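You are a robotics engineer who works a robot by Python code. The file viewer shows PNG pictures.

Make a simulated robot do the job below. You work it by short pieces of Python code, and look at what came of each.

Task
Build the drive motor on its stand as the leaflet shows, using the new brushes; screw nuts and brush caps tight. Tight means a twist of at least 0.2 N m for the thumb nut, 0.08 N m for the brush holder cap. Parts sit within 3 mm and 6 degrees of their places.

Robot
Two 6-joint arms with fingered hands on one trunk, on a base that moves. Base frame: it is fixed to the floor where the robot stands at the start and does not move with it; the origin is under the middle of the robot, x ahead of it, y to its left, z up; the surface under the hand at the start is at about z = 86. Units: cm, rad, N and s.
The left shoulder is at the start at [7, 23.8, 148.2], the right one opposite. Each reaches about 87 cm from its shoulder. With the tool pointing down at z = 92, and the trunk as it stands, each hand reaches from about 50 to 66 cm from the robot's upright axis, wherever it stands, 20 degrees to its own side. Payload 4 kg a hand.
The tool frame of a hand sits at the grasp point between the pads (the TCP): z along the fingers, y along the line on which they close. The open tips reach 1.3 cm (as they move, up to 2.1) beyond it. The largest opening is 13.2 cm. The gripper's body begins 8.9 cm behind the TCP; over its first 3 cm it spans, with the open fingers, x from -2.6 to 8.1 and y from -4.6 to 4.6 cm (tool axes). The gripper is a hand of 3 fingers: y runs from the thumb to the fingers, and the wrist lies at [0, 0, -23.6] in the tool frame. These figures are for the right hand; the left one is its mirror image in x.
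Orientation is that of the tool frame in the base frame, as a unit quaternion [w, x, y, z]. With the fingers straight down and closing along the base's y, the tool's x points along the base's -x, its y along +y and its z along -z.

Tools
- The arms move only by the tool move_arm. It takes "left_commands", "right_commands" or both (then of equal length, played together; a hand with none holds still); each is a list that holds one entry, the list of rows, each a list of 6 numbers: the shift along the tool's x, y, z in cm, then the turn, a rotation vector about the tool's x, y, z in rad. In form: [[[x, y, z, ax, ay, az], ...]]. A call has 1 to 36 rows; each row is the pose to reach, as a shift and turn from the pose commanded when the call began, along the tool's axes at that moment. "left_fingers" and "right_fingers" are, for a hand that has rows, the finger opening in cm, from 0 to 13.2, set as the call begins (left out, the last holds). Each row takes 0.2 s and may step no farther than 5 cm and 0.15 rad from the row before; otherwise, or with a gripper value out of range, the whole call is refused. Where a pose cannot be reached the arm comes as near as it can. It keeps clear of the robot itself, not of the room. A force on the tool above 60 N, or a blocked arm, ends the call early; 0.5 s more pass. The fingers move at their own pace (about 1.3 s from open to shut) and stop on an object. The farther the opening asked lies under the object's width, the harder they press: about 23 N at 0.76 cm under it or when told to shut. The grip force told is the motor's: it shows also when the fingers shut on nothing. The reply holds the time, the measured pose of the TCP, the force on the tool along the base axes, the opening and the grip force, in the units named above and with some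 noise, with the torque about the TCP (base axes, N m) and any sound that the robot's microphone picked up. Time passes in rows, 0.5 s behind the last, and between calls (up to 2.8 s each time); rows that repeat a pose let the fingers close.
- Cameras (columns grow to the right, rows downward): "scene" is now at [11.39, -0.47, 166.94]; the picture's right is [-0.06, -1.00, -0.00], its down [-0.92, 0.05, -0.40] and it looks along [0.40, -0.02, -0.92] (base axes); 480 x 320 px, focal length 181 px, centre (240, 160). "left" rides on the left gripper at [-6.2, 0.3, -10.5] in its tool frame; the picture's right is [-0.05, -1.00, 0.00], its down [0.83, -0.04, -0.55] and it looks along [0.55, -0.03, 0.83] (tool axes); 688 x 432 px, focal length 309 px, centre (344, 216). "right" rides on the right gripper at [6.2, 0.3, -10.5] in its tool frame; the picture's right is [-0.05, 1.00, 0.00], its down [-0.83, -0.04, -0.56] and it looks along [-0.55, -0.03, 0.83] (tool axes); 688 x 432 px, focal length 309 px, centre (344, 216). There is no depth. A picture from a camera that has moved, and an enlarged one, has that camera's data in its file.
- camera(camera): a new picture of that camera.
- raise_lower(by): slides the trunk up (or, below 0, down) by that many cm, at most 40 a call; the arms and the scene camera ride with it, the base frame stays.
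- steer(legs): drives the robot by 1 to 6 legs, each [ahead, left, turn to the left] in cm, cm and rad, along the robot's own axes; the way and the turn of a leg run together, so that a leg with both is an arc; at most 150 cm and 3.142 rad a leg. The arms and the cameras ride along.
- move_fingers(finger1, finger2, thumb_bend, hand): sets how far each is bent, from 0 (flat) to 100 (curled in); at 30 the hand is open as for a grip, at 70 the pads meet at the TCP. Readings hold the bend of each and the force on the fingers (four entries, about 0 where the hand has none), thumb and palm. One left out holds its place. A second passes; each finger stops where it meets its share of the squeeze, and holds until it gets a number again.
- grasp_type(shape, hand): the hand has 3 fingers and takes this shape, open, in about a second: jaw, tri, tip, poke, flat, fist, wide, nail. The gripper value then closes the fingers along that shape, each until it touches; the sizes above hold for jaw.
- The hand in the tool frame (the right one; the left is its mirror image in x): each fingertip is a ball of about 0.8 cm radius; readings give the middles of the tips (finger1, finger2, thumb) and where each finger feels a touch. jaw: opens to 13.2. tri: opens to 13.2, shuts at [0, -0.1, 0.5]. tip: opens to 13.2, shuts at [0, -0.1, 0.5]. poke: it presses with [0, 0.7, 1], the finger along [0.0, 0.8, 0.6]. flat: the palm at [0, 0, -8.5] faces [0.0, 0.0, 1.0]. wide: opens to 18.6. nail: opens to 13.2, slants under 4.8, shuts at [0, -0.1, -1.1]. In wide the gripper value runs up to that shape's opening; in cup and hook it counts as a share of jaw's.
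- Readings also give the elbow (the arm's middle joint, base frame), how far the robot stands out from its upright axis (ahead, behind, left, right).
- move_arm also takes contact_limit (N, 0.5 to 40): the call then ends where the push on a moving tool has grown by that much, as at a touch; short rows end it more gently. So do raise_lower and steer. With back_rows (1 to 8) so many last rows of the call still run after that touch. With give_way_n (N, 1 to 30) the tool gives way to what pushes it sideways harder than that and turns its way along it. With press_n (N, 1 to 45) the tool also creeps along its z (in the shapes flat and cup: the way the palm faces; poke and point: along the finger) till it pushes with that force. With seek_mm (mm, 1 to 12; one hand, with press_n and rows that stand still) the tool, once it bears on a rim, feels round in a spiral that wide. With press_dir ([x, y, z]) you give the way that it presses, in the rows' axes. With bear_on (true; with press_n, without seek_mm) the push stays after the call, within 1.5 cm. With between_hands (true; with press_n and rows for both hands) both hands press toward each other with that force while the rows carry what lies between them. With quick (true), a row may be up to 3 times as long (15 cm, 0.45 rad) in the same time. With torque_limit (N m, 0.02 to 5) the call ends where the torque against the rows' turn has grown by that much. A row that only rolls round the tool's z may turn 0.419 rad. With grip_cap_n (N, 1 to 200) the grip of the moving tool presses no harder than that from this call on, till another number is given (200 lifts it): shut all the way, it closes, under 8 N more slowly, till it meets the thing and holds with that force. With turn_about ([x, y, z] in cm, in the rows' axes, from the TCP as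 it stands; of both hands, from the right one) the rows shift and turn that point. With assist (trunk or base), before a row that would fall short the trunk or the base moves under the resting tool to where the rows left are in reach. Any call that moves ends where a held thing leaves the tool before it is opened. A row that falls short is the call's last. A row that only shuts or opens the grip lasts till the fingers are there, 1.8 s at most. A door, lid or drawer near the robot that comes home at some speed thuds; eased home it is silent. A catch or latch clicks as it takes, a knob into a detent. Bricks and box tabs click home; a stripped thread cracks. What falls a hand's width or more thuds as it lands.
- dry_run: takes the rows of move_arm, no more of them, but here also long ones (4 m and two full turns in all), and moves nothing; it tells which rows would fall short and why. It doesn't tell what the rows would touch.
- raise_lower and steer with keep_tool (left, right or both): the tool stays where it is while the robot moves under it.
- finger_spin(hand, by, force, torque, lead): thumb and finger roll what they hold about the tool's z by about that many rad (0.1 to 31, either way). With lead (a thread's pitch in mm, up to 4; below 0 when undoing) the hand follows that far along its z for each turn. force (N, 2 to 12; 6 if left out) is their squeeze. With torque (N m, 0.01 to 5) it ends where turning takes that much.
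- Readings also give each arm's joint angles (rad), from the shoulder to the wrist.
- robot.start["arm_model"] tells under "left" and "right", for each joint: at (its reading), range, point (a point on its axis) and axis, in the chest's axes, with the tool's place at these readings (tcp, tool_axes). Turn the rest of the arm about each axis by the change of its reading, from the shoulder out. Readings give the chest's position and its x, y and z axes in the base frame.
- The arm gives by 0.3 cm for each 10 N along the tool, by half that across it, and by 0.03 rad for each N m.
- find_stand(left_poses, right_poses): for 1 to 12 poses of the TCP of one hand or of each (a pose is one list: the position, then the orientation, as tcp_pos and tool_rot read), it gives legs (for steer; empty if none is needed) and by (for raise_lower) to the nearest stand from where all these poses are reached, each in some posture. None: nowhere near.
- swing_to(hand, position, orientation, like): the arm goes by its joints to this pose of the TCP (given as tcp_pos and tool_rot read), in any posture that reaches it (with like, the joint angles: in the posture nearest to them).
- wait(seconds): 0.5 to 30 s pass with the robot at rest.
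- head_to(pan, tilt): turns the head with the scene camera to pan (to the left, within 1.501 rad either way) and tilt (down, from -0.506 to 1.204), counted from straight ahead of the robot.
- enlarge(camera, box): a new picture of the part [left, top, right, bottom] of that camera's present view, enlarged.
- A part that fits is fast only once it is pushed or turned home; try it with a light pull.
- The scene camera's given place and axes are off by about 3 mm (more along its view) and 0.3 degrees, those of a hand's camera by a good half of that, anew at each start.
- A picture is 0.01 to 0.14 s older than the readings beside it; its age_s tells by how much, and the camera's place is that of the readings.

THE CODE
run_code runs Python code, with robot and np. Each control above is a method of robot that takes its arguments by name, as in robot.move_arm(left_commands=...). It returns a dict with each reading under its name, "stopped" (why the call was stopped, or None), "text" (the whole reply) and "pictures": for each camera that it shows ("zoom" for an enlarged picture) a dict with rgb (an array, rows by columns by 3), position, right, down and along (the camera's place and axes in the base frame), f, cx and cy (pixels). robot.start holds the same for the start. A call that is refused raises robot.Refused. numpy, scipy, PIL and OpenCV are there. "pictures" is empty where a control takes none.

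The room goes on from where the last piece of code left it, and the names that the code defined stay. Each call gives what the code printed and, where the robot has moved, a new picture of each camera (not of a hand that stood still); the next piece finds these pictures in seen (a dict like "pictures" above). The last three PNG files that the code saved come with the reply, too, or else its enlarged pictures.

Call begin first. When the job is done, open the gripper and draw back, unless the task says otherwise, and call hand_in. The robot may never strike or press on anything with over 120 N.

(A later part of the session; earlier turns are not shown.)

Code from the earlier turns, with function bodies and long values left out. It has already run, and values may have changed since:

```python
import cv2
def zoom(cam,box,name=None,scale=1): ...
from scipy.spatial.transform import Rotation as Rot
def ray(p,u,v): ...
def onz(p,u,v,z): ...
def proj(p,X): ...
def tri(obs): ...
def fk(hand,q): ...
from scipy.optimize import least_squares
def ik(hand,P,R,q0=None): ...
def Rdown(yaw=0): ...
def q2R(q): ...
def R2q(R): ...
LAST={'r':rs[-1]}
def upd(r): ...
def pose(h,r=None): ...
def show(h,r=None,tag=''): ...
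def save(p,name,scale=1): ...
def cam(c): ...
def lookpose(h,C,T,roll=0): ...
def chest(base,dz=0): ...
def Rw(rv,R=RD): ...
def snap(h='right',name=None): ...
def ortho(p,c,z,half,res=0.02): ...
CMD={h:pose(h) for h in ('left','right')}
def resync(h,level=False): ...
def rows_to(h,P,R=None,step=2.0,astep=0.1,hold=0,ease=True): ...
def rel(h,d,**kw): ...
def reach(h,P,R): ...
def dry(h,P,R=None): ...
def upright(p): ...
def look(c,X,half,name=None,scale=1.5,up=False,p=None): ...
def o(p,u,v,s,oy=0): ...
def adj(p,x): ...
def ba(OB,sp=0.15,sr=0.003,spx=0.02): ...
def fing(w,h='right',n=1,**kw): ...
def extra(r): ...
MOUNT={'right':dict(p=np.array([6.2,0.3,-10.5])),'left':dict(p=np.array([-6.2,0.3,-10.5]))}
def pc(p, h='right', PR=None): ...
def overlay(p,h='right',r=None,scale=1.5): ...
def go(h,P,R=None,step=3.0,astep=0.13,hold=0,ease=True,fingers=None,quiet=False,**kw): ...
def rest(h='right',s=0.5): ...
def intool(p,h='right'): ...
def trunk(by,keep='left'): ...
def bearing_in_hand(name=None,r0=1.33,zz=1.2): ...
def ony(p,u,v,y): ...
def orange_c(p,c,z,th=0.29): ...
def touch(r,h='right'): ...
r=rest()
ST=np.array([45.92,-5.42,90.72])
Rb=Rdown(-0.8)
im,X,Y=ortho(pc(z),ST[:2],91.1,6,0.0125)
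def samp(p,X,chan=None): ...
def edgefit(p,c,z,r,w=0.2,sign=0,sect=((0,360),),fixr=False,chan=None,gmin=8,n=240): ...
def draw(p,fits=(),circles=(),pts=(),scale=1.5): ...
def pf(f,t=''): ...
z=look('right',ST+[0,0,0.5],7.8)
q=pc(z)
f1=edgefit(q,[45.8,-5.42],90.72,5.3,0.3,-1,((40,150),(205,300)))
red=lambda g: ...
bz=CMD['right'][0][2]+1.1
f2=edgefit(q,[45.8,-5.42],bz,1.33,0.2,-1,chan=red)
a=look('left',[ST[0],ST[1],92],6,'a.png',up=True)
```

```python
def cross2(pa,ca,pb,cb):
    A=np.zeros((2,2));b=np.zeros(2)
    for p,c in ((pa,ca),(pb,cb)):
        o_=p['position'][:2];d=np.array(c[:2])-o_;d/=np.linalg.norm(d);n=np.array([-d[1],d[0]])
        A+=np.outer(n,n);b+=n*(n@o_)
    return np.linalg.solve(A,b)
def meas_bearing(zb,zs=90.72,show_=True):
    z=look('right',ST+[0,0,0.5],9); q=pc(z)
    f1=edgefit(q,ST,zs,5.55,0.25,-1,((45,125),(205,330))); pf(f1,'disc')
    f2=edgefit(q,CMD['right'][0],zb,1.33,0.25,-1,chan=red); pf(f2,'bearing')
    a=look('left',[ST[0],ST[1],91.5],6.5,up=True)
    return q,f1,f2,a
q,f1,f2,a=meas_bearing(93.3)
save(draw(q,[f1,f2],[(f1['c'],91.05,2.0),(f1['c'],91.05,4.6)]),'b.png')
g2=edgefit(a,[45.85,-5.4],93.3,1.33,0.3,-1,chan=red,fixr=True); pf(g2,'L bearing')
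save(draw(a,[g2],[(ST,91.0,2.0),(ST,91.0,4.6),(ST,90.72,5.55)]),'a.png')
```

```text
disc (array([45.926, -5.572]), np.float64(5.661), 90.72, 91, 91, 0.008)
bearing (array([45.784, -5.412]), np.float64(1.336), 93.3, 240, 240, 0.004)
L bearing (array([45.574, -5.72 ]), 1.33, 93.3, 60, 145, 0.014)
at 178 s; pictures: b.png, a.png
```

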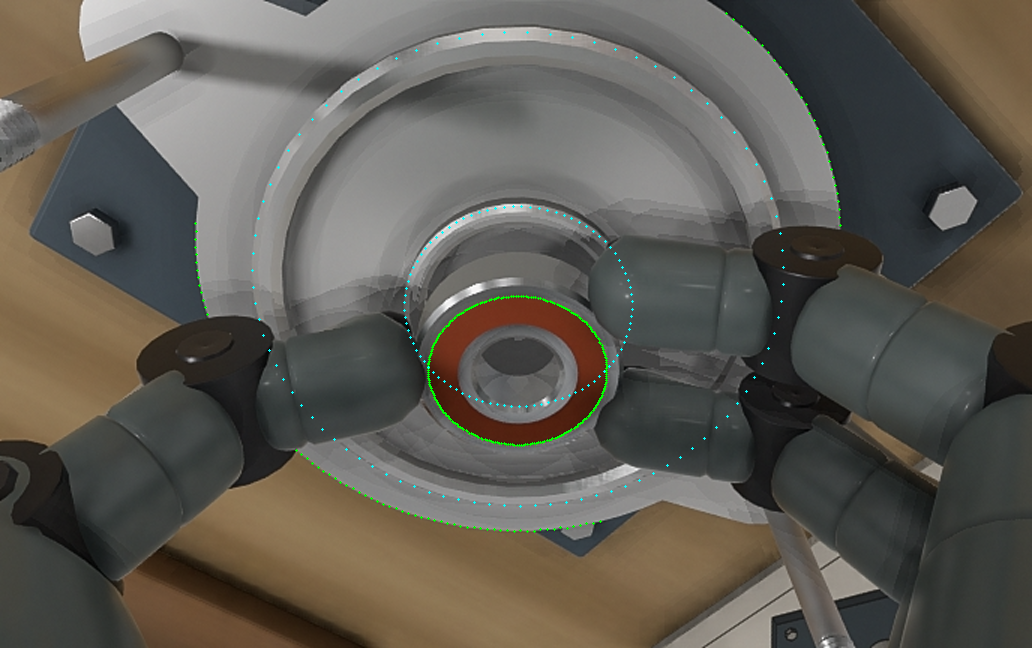

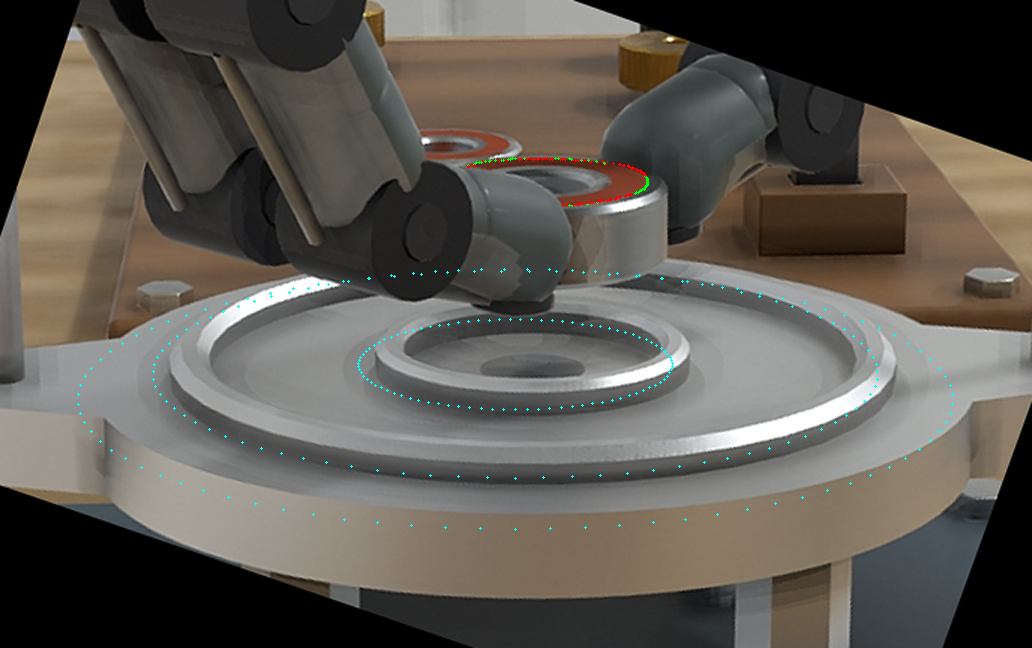

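```python
rel('right',[0.10,-0.11,-0.7],step=0.5)
a=look('left',[ST[0]-0.2,ST[1],91.5],6.5,'a.png',up=True)
r=rel('right',[0,0,-1.3],step=0.07,ease=False,contact_limit=2.5)
r=rest(); print(touch(r))
a=look('left',[ST[0]-0.2,ST[1],91.5],6.5,'b.png',up=True)
print(bearing_in_hand('c.png',zz=1.1))
```

```text
right P [45.84 -5.3  91.32] rv [ 0.002  0.004 -0.801] F [0.6, 0.0, -0.5] T [-0.01, -0.03, -0.03] w 2.42 g 5.1 stop None
 right P [45.92 -5.28 91.25] rv [ 0.002  0.004 -0.801] F [-0.3, -0.4, 2.0] T [-0.02, 0.03, 0.01] w 2.35 g 5.5 stop stopped in row 9 (right hand): the force on the tool changed by as much as was asked; the commanded pose now lies on the row's line, as far along as the tool got
rest right P [45.92 -5.28 91.25] rv [ 0.002  0.004 -0.801] F [0.23, -0.04, 1.35] T [-0.01, 0.0, 0.02] w 2.35 g 5.4 stop None
    tips [[1.22, 1.86, -1.12], [-1.18, 1.94, -1.13], [0.0, -2.18, -1.18]] ff [2.3, 3.1, 0.1, 0.0, 6.6, 0.1] []
[[0.62, 1.39, -0.8], [-0.79, 1.39, -1.04], [-0.07, -1.58, -0.88]]
[ 0.14  -0.115  0.976]
at 181 s; pictures: scene, right, a.png, b.png, c.png
```

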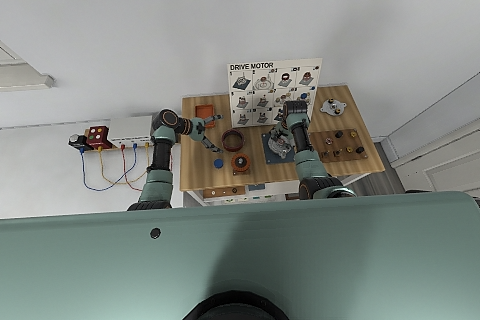

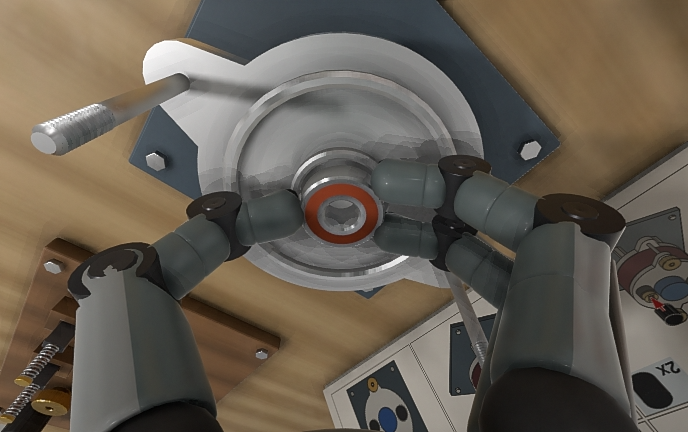

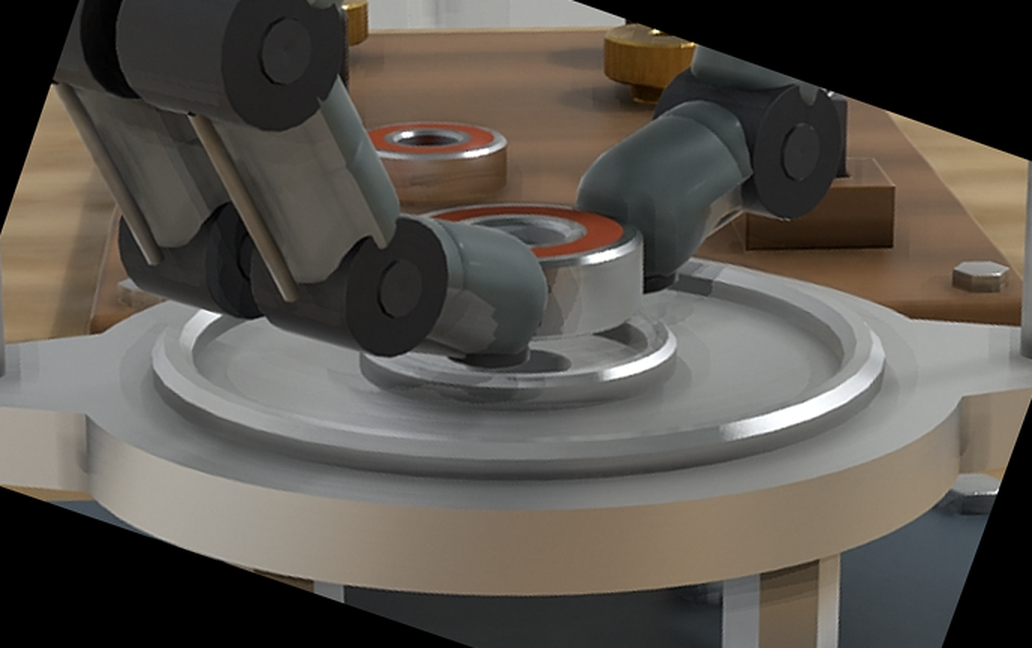

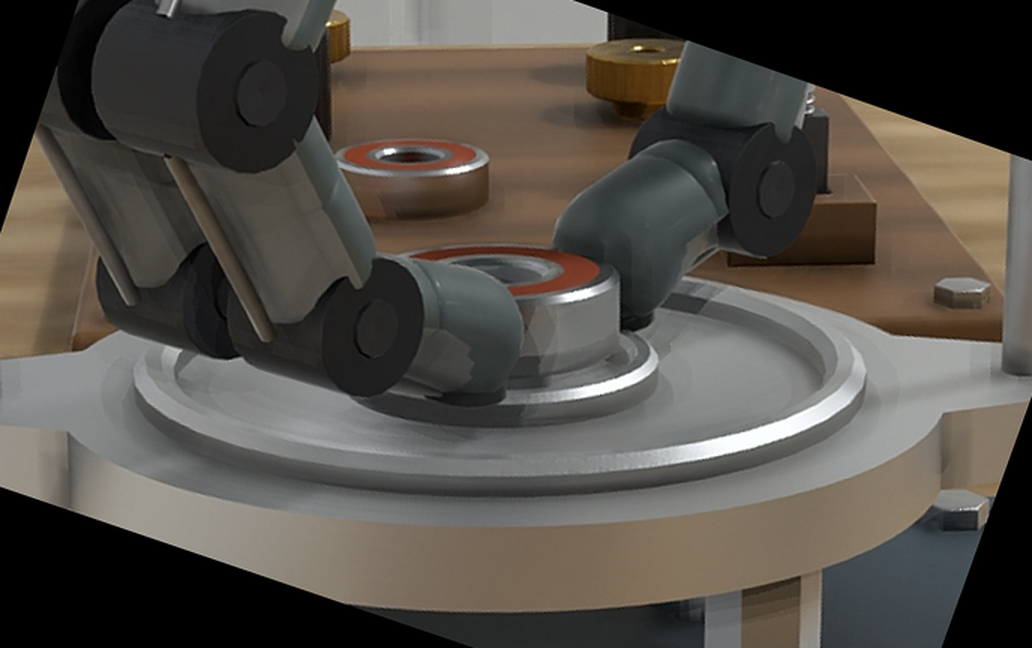

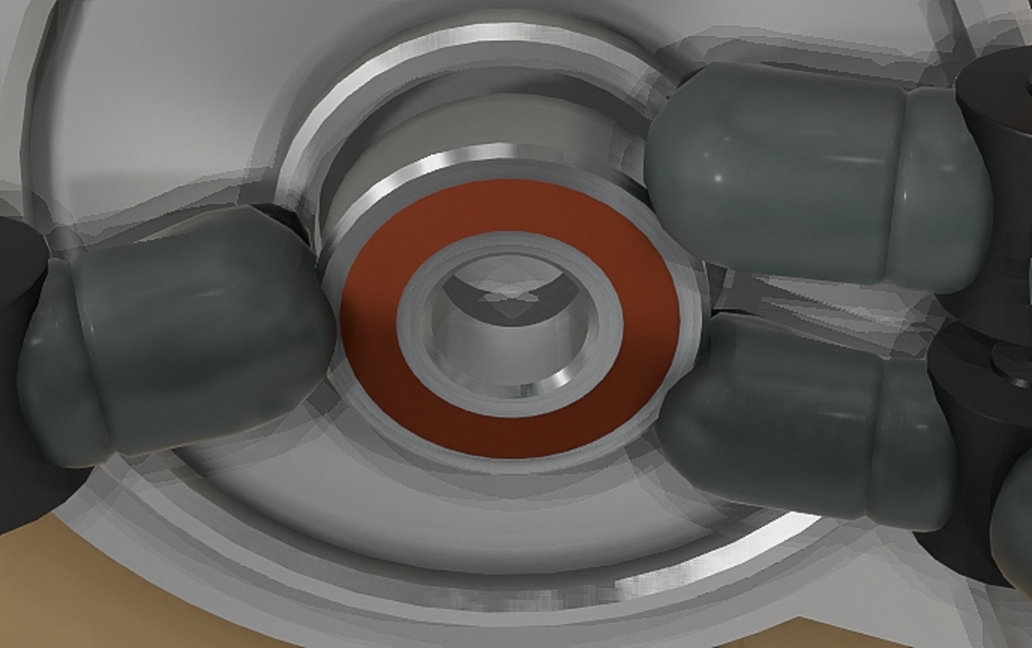

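```python
q,f1,f2,a=meas_bearing(CMD['right'][0][2]+1.0)
print(CMD['right'][0])
a=look('left',[ST[0]-0.2,ST[1],91.5],3.2,up=True)
save(draw(a,[],[([45.75,-5.42],91.05,2.0),([45.75,-5.42],92.25,1.6)]),'a.png'); print(a['position'],a['f'])
```

```text
disc (array([45.854, -5.575]), np.float64(5.695), 90.72, 91, 93, 0.009)
bearing (array([45.902, -5.571]), np.float64(1.338), np.float64(92.25), 240, 240, 0.008)
[45.895 -5.4   91.25 ]
[ 46.81  34.46 102.82] 4431.3
at 181 s; pictures: a.png
```

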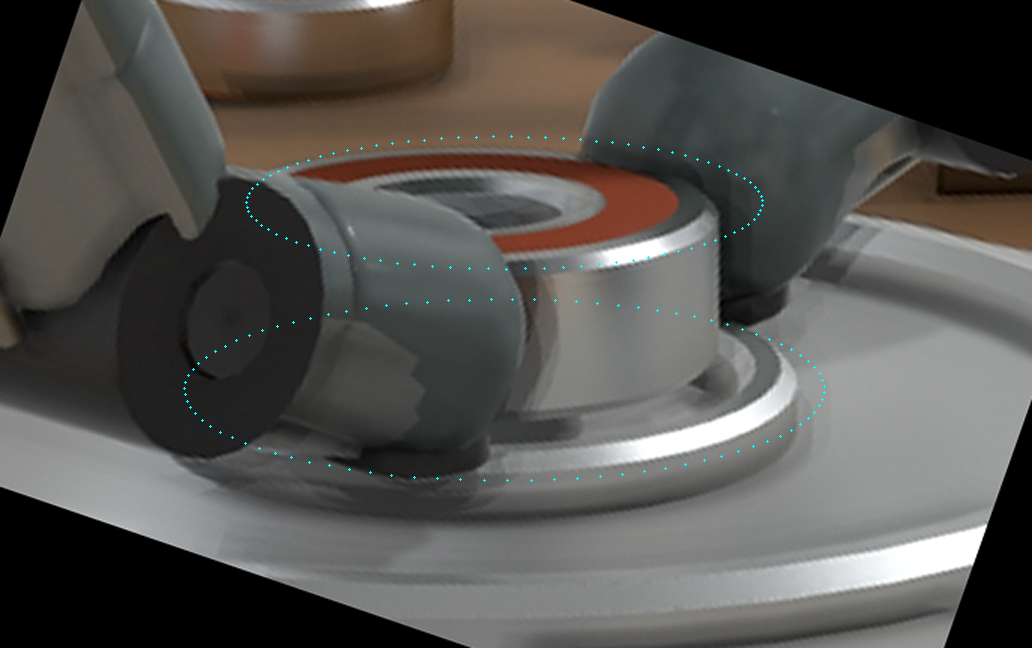

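```python
rel('right',[-0.08,0.04,0.0],step=0.5,hold=2)
a=look('left',[ST[0]-0.2,ST[1],91.5],3.2,up=True)
save(draw(a,[],[([45.92,-5.42],91.05,2.0),([45.92,-5.42],92.25,1.6)]),'a.png')
fing(3.0,n=5)
fing(3.8,n=4)
a=look('left',[ST[0]-0.2,ST[1],91.5],3.2,'b.png',up=True)
z=look('right',ST+[0,0,1],4,'c.png')
```

```text
right P [45.78 -5.25 91.09] rv [ 0.002  0.006 -0.797] F [0.52, -0.08, 2.04] T [-0.05, -0.02, -0.03] w 2.35 g 4.7 stop None
  w 3.0 -> 2.87 g 0.1 tips [[1.16, 2.14, -1.08], [-1.3, 2.18, -1.19], [0.02, -2.51, -1.22]] ff [0.0, 0.1, 0.0, 0.0, 0.1, 0.0] F [0.15, 0.19, 0.51] None []
  w 3.8 -> 3.81 g 0.0 tips [[1.22, 2.75, -1.11], [-1.25, 2.7, -1.12], [0.03, -2.85, -1.22]] ff [0.0, 0.0, 0.1, 0.1, 0.0, 0.0] F [-0.06, -0.35, 0.15] None []
at 185 s; pictures: scene, right, a.png, b.png, c.png
```

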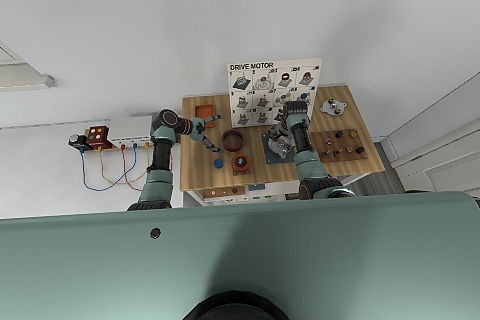

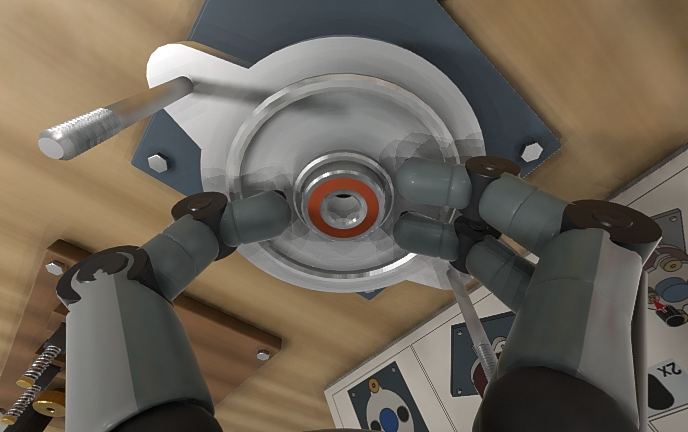

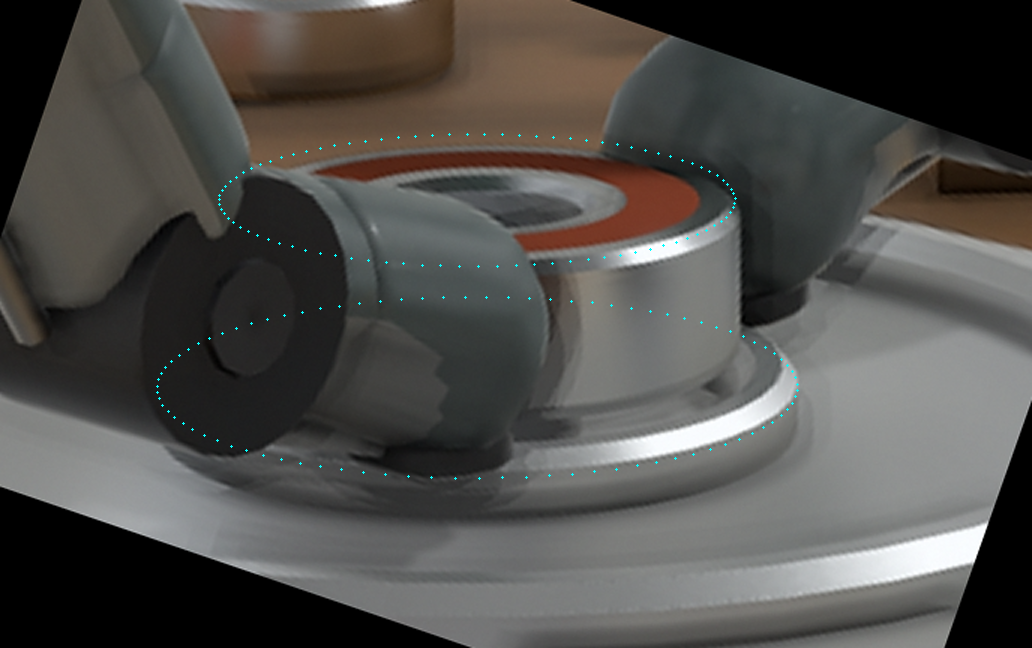

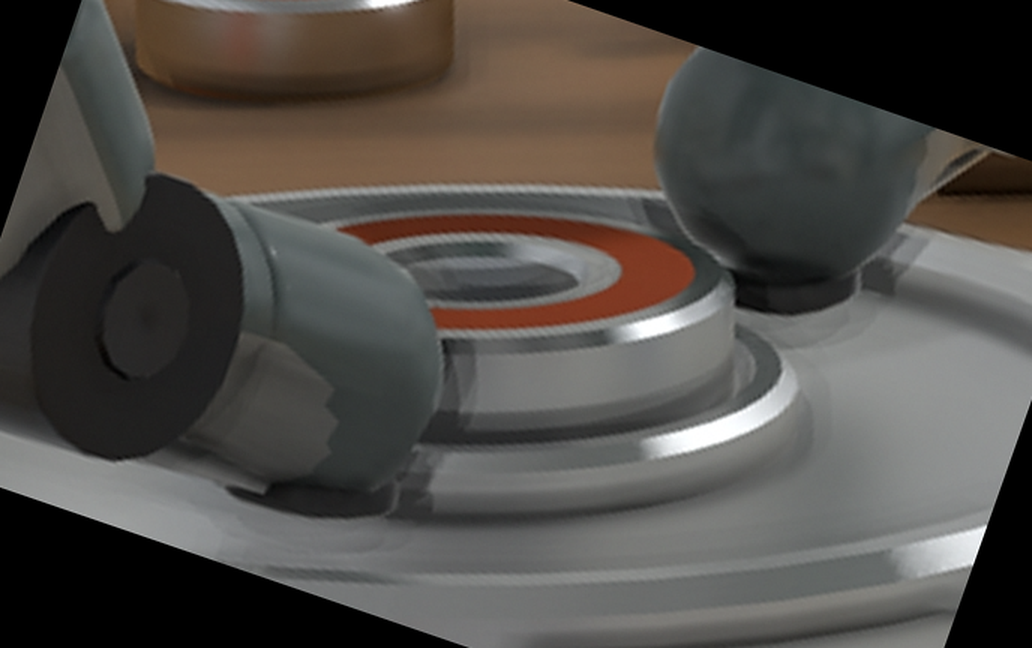

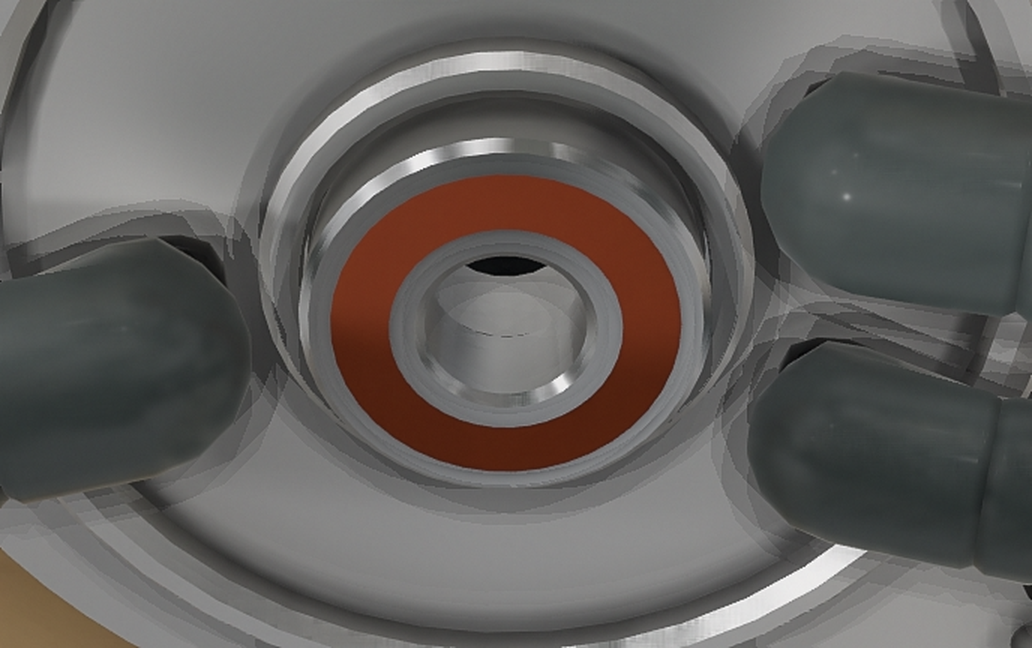

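```python
rel('right',[0.03,-0.1,1.6],step=0.6)
fing(0.5,n=6,grip_cap_n=5)
r=rel('right',[0,0,-1.6],step=0.1,ease=False,contact_limit=3)
r=upd(robot.move_arm(right_commands=[[[0]*6]*12],press_n=14)); show('right'); print(r['right_finger forces'],touch(r),extra(r))
CMD['right'][0][2]=pose('right')[0][2]
rel('right',[0,0,3],step=1)
fing(6,n=5)
a=look('left',[ST[0]-0.2,ST[1],91.5],3.2,up=True)
save(draw(a,[],[([45.92,-5.42],91.05,2.0),([45.92,-5.42],91.72,1.52)]),'a.png')
```

```text
right P [45.78 -5.27 92.76] rv [ 0.004  0.006 -0.799] F [0.1, 0.5, 0.2] T [-0.01, -0.02, -0.01] w 3.83 g 0.0 stop None
  w 0.5 -> 0.46 g 0.0 tips [[1.12, 0.99, -1.05], [-1.17, 1.0, -1.12], [-0.04, -1.26, -1.17]] ff [0.0, 0.0, 0.0, 0.0, 0.0, 0.1] F [-0.05, 0.03, 0.01] None []
 right P [45.84 -5.46 91.65] rv [ 0.004  0.004 -0.801] F [0.6, 0.5, 0.1] T [0.01, -0.02, -0.02] w 0.51 g 0.1 stop stopped in row 13 (right hand): the force on the tool changed by as much as was asked; the commanded pose now lies on the row's line, as far along as the tool got
 right P [45.98 -5.34 91.71] rv [ 0.006  0.    -0.801] F [-1.5, 0.12, 13.64] T [0.03, -0.01, -0.02] w 0.51 g 0.0 stop None
[4.5, 4.2, 0.1, 0.0, 5.4, 0.0] [[1.05, 0.97, -0.38], [-0.98, 0.86, -0.35], [-0.02, -1.13, -0.31]] []
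 right P [45.95 -5.48 94.07] rv [ 0.006  0.006 -0.801] F [-0.3, 0.2, 0.4] T [0.0, 0.01, -0.04] w 0.61 g 0.1 stop None
  w 6 -> 5.99 g 0.0 tips [[1.14, 3.85, -0.23], [-1.24, 3.8, -0.28], [0.01, -3.94, -0.48]] ff [0.0, 0.0, 0.1, 0.0, 0.0, 0.0] F [0.26, -0.11, -0.01] None []
at 199 s; pictures: scene, right, a.png
```

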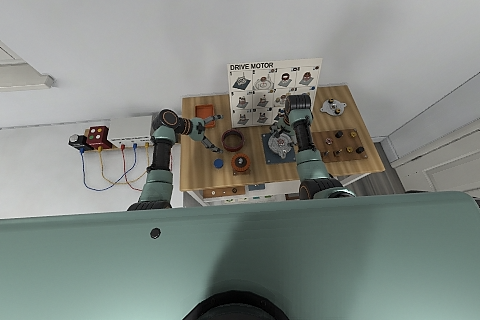

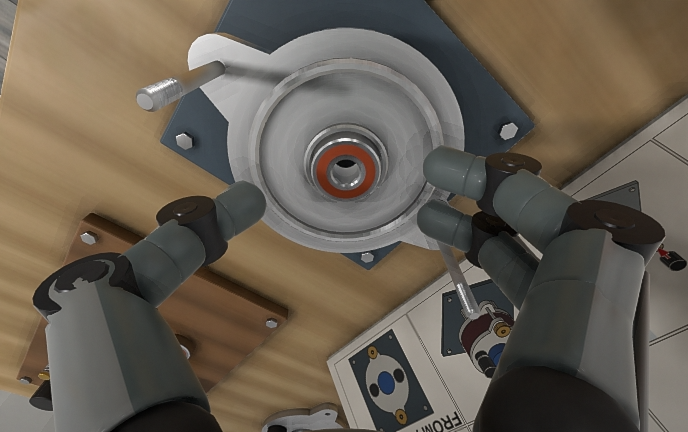

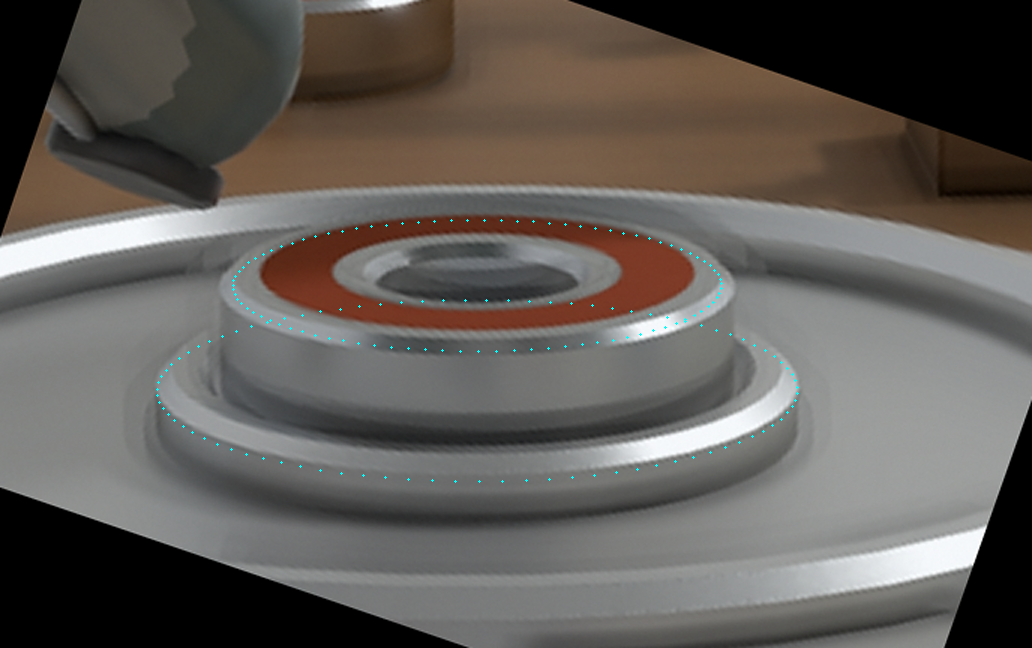

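```python
def resync(h,R=None):
    upd(robot.wait(seconds=0.5)); P,Rm=pose(h); p=cam(h)
    R=CMD[h][1] if R is None else R
    Pc=p['position']-Rm@MOUNT[h]['p']
    old=CMD[h][0]
    CMD[h]=((P+Pc)/2,R); print('resync',h,CMD[h][0],'was',old,'tcp-cam',P-Pc,'rot err',Rot.from_matrix(Rm@R.T).as_rotvec())
def drive(dx,dy,keep=None):
    b0=np.array(LAST['r']['robot x, y, heading'])
    kw={'keep_tool':keep} if keep else {}
    r=upd(robot.steer(legs=[[dx,dy,0]],**kw)); ex=extra(r)
    r=upd(robot.wait(seconds=1.0)); print('base',r['robot x, y, heading'],r['chest position'],ex)
    for h in ('left','right'):
        Rm=pose(h)[1];R=CMD[h][1]
        yaw=Rot.from_matrix(Rm@R.T).as_rotvec()[2]
        resync(h,Rw([0,0,yaw],R) if abs(yaw)>0.006 else R)
resync('right')
go('right',[46.5,-6,102.5],Rb,step=2)
upd(robot.grasp_type(shape='jaw',hand='right'))
go('right',[46.5,-6,102.5],Rdown(0))
drive(0,22)
```

```text
resync right [45.813 -5.449 94.105] was [45.845 -5.46  94.71 ] tcp-cam [ 0.194 -0.022 -0.131] rot err [ 0.008  0.003 -0.001]
 right P [ 46.49  -6.08 102.38] rv [ 0.006  0.006 -0.801] F [-0.8, 0.3, -0.3] T [0.0, 0.02, -0.04] w 5.99 g 0.0 stop None
 right P [ 46.64  -5.87 102.5 ] rv [ 0.008  0.    -0.006] F [0.7, -0.3, 0.7] T [-0.01, -0.01, -0.02] w 13.11 g 0.0 stop None
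base [-5.77, 39.57, 0.0] [-5.73, 39.68, 147.9] []
resync left [46.894 45.322 99.88 ] was [46.885 22.712 99.812] tcp-cam [ 0.132  0.096 -0.161] rot err [ 0.    -0.002  0.006]
resync right [ 46.529  16.599 102.493] was [ 46.5  -6.  102.5] tcp-cam [-0.018 -0.038 -0.026] rot err [ 0.006  0.002 -0.004]
at 208 s; pictures: scene, right, left
```

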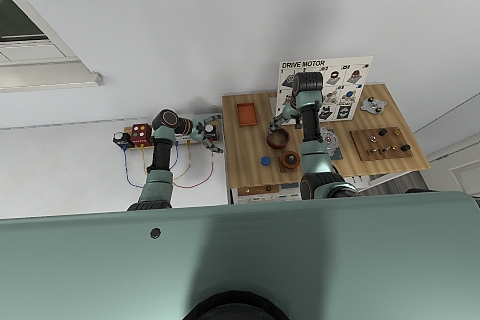

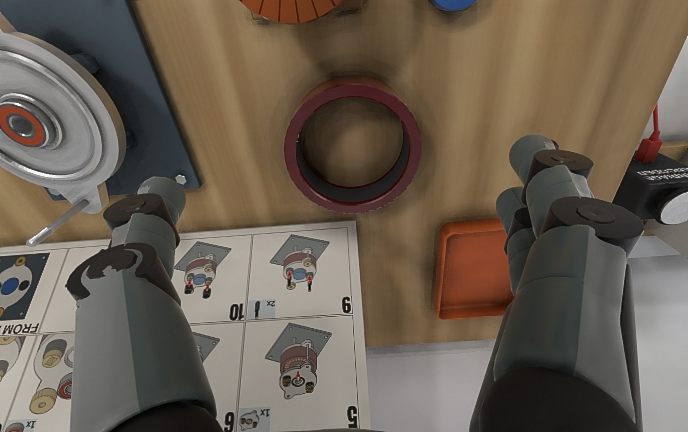

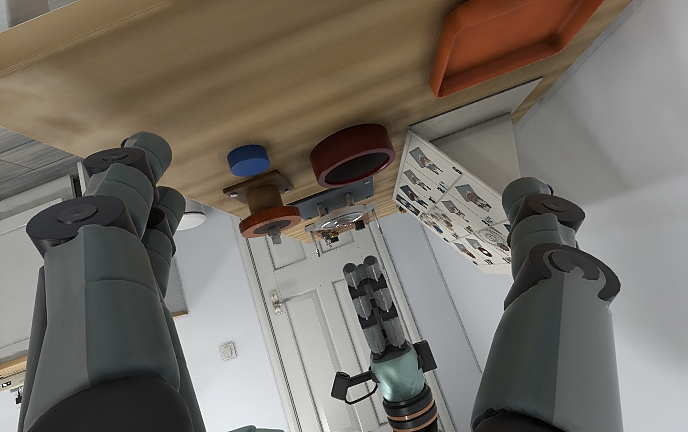

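```python
a1=look('left',[50,17,88],8,'a.png',up=True)
a2=look('left',[36.6,14.5,91],8,'b.png',up=True)
z=look('right',[50.3,17,88.5],9,'c.png')
```

```text
at 208 s; pictures: a.png, b.png, c.png
```

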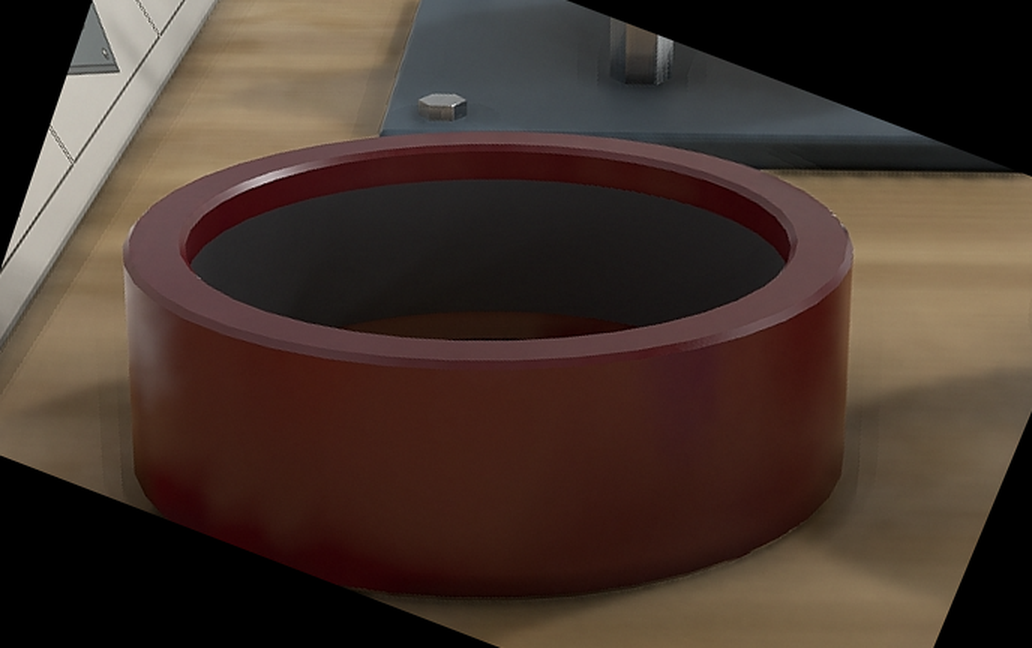

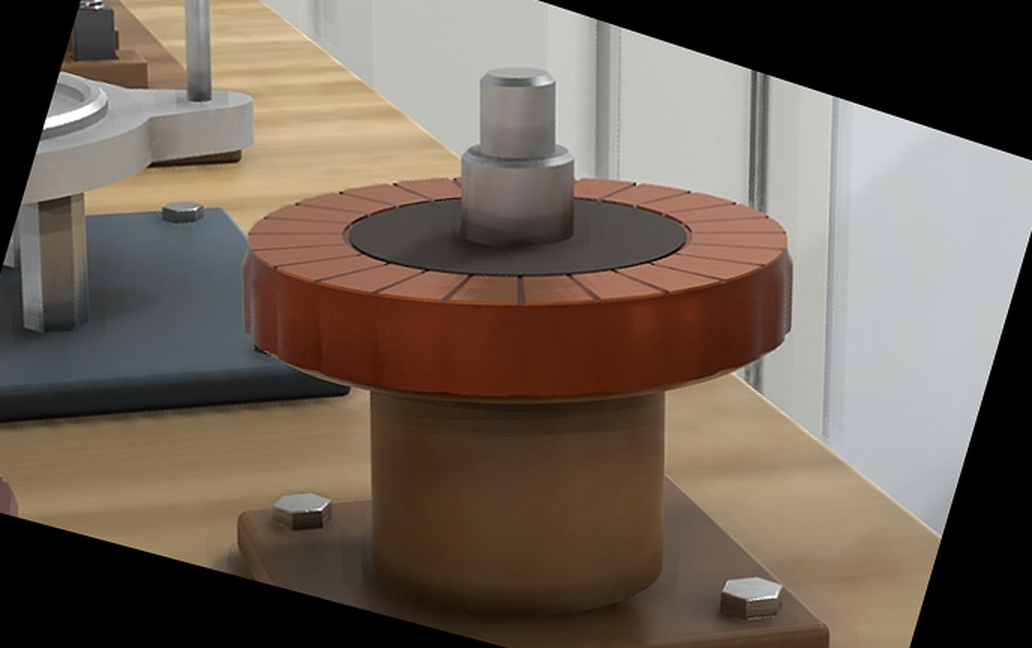

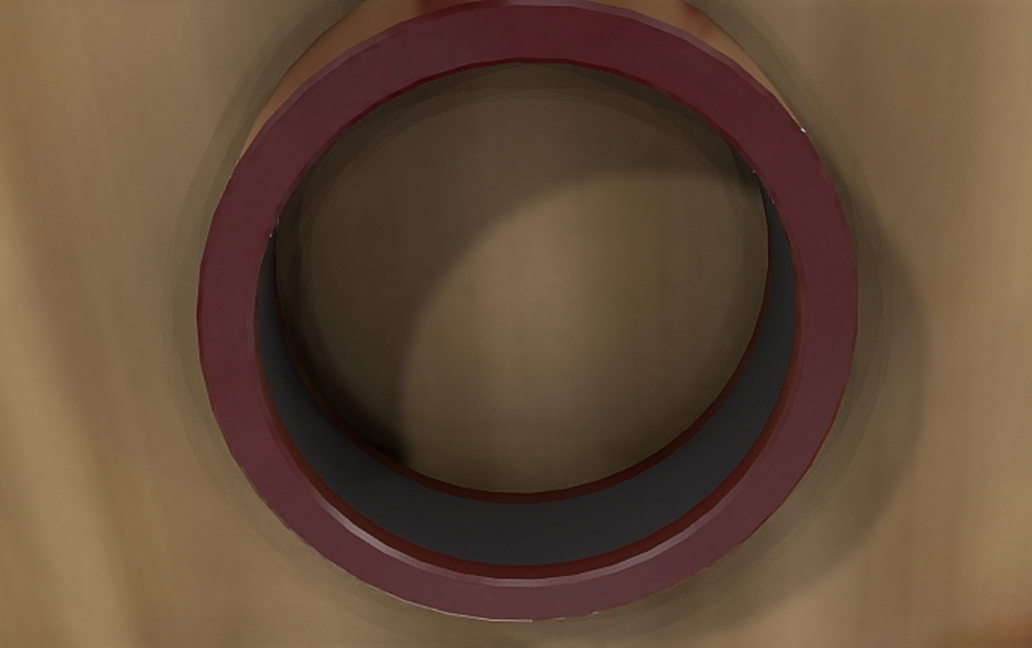

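```python
q=pc(z)
mar=lambda g:(g[...,0]+g[...,2]-2*g[...,1])/(g.sum(-1)+1)*300
f=edgefit(q,onz(q,527/1.5,320/1.5,89.5),89.45,5.6,0.6,-1,((-100,100),),chan=mar); pf(f,'outer')
g=edgefit(a1,[50.3,17],89.5,5.6,0.6,-1,((-170,-10),),chan=mar,fixr=False); pf(g,'L outer')
def sil(p,uL,uR,v,c):
    # left/right silhouettes -> lateral centre line and radius at the distance of c
    o_=p['position'][:2];D=np.linalg.norm(np.array(c[:2])-o_)
    an=[np.arctan2(*ray(p,u,v)[1][[1,0]]) for u in (uL,uR)]
    m=np.mean(an); return o_+D*np.array([np.cos(m),np.sin(m)]),D*np.sin(abs(an[0]-an[1])/2)
cL,rL=sil(a1,124/1.5,853/1.5,260/1.5,f['c']); print(cL,rL)
RING=cross2(q,f['c'],a1,cL); print('ring',RING)
print('top front',ony(a1,488/1.5,366/1.5,RING[1]+rL),'bottom front',ony(a1,488/1.5,598/1.5,RING[1]+rL),'top back',ony(a1,488/1.5,131/1.5,RING[1]-rL))
save(draw(q,[f]),'a.png')
pz=zoom('right',[170,225,370,345]); save(np.rot90(pz['rgb'],2).copy(),'b.png',1.5)
pz=zoom('right',[230,310,370,410]); save(np.rot90(pz['rgb'],2).copy(),'c.png',1.5)
```

```text
outer (array([50.238, 17.096]), np.float64(5.544), 89.45, 134, 134, 0.009)
L outer (array([50.415, 16.981]), np.float64(5.567), 89.5, 44, 45, 0.011)
[50.382 17.109] 5.622657808544278
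ring [50.383 17.098]
top front [49.874 22.721 89.533] bottom front [49.886 22.721 86.037] top back [50.922 11.476 89.528]
at 208 s; pictures: a.png, b.png, c.png
```

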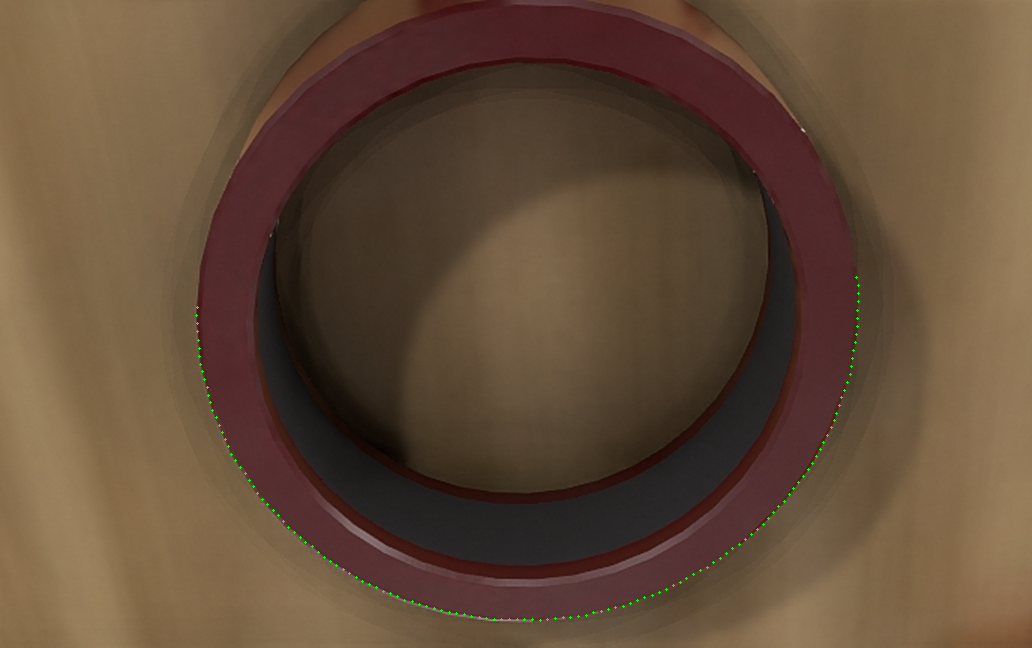

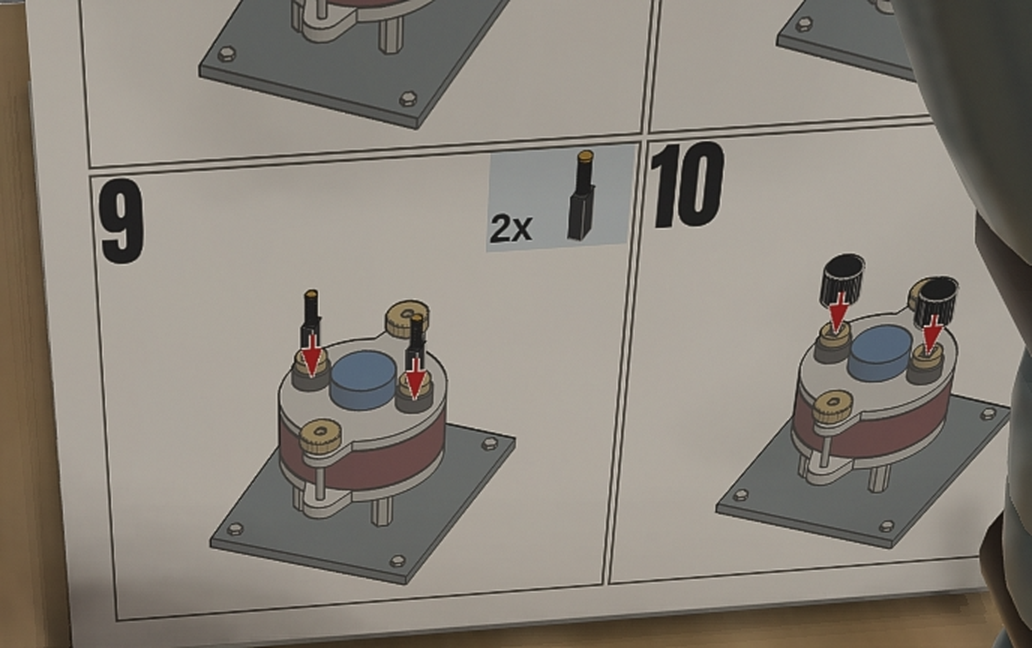

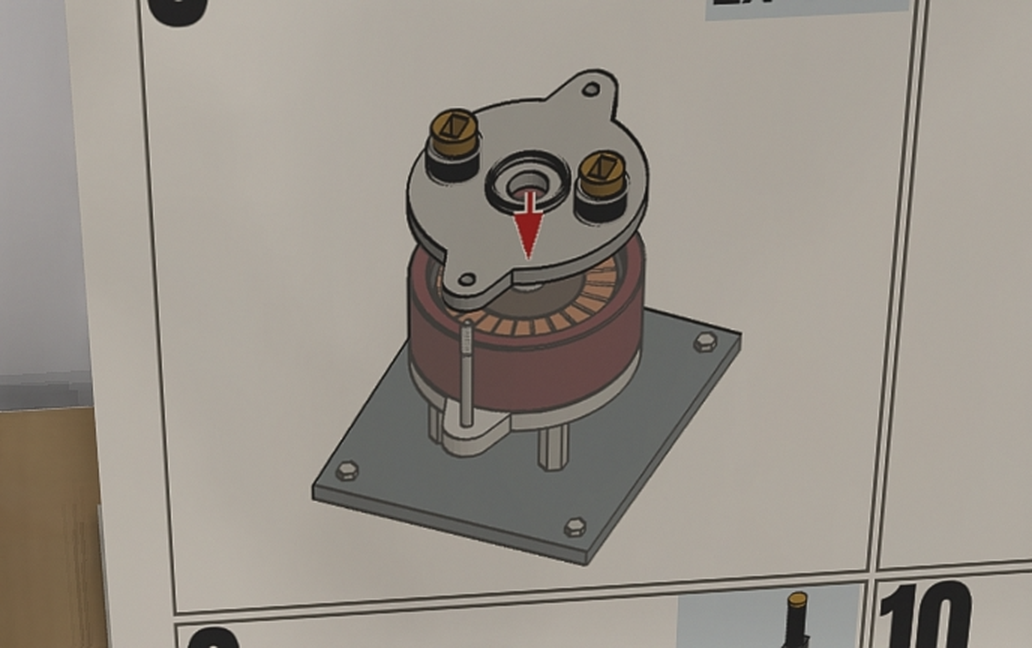

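```python
Pg=np.array([50.33,17.1,88.7])
go('right',[Pg[0],Pg[1],95],Rdown(0),step=2,fingers=13.2)
if not dry('right',Pg-[0,0,1.5],Rdown(0)):
    trunk(-4,'both')
r=go('right',Pg,Rdown(0),step=0.5,ease=False,contact_limit=4)
z=look('right',[50.3,17.1,89.5],8); q=pc(z)
f=edgefit(q,[50.3,17.1],89.45,5.6,0.5,-1,((-60,60),(120,240)),chan=mar); pf(f,'outer')
f2=edgefit(q,[50.3,17.1],89.45,4.65,0.4,1,((110,250),),chan=mar); pf(f2,'inner')
save(draw(q,[f,f2]),'a.png')
a=look('left',[50.3,17,89],8,up=True); save(overlay(a),'b.png')
```

```text
right P [50.37 17.31 95.01] rv [ 0.006  0.002 -0.004] F [-0.6, -0.1, 0.0] T [0.02, -0.03, -0.02] w 13.12 g 0.0 stop None
 right P [50.45 17.13 88.74] rv [ 0.006  0.002 -0.004] F [-0.3, -0.5, 1.2] T [-0.03, 0.04, 0.05] w 13.12 g 0.1 stop None
outer (array([50.23 , 17.071]), np.float64(5.477), 89.45, 96, 111, 0.013)
inner (array([50.494, 17.095]), np.float64(4.801), 89.45, 44, 75, 0.013)
at 213 s; pictures: scene, right, a.png, b.png
```

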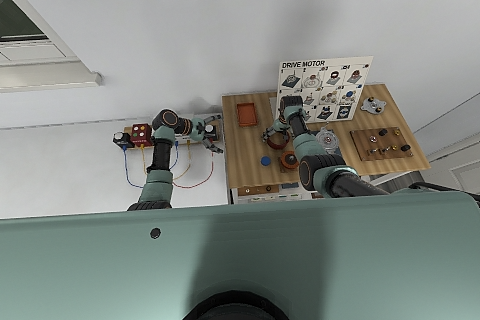

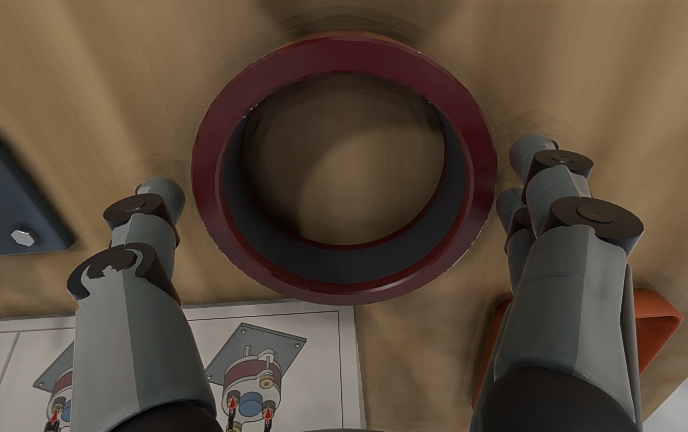

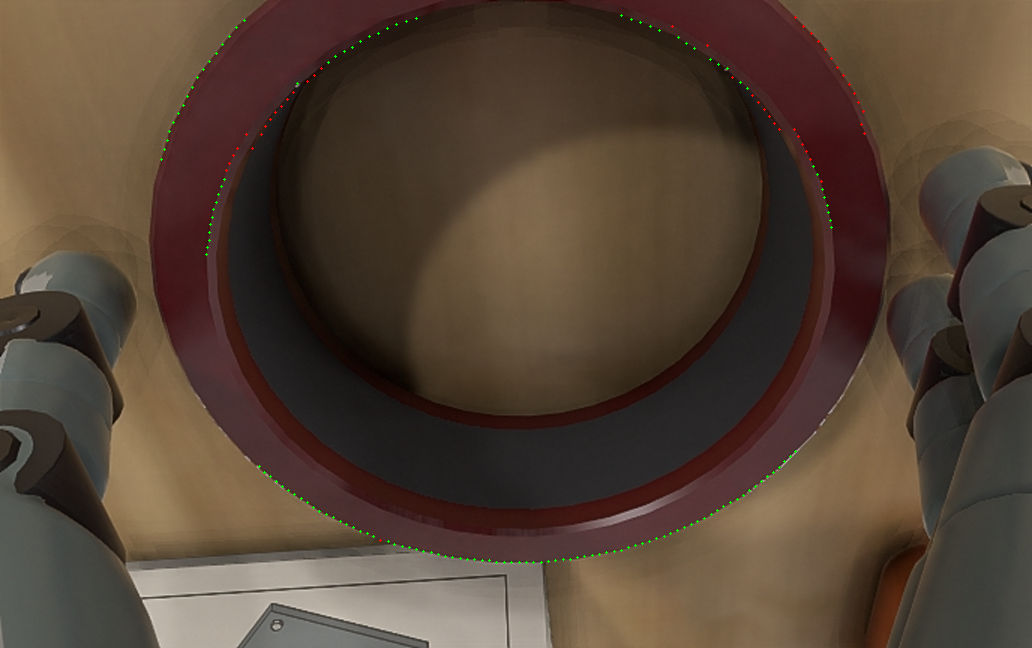

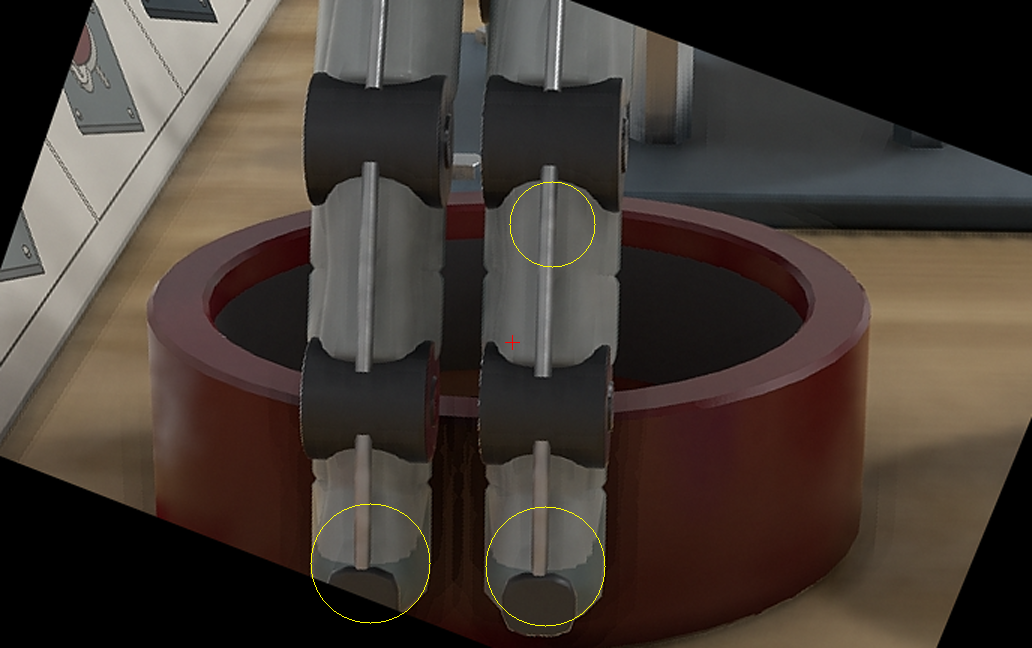

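```python
MOUNT['right']['p']=np.array([6.27,0.3,-10.7])
r=fing(9.5,n=8,grip_cap_n=18); print(touch(r))
rel('right',[0,0,1.5],step=0.4)
r=rest(); print(touch(r))
z=look('right',CMD['right'][0]+[0,0,0.8],9.5); q=intool(z)
f=edgefit(q,[0,0],0.75,5.6,0.5,-1,((-60,60),(120,240)),chan=mar); pf(f,'outer')
save(draw(q,[f]),'a.png')
a=look('left',[50.3,17,89.5],8,up=True); save(overlay(a),'b.png')
```

```text
w 9.5 -> 10.52 g 18.2 tips [[1.25, 6.02, 0.48], [-1.25, 6.0, 0.6], [-0.04, -6.11, 0.48]] ff [9.7, 9.1, 0.0, 0.0, 16.1, 0.0] F [-0.48, 1.27, 0.35] None []
[[1.02, 5.47, 0.45], [-0.98, 5.52, 0.6], [0.02, -5.46, 0.15]]
 right P [50.37 17.21 90.21] rv [ 0.008  0.    -0.004] F [-0.1, 0.2, -7.1] T [-0.02, 0.03, 0.04] w 10.5 g 18.3 stop None
rest right P [50.38 17.19 90.21] rv [ 0.008  0.    -0.004] F [0.2, 0.4, -7.34] T [0.01, 0.0, 0.01] w 10.5 g 18.0 stop None
    tips [[1.25, 6.02, 0.48], [-1.25, 6.0, 0.6], [-0.01, -6.16, 0.5]] ff [9.0, 8.7, 0.0, 0.0, 17.5, 0.0] []
[[1.03, 5.55, 0.47], [-1.02, 5.49, 0.56], [-0.02, -5.61, 0.02]]
outer (array([-0.087, -0.089]), np.float64(5.558), 0.75, 120, 127, 0.012)
at 218 s; pictures: scene, right, a.png, b.png
```

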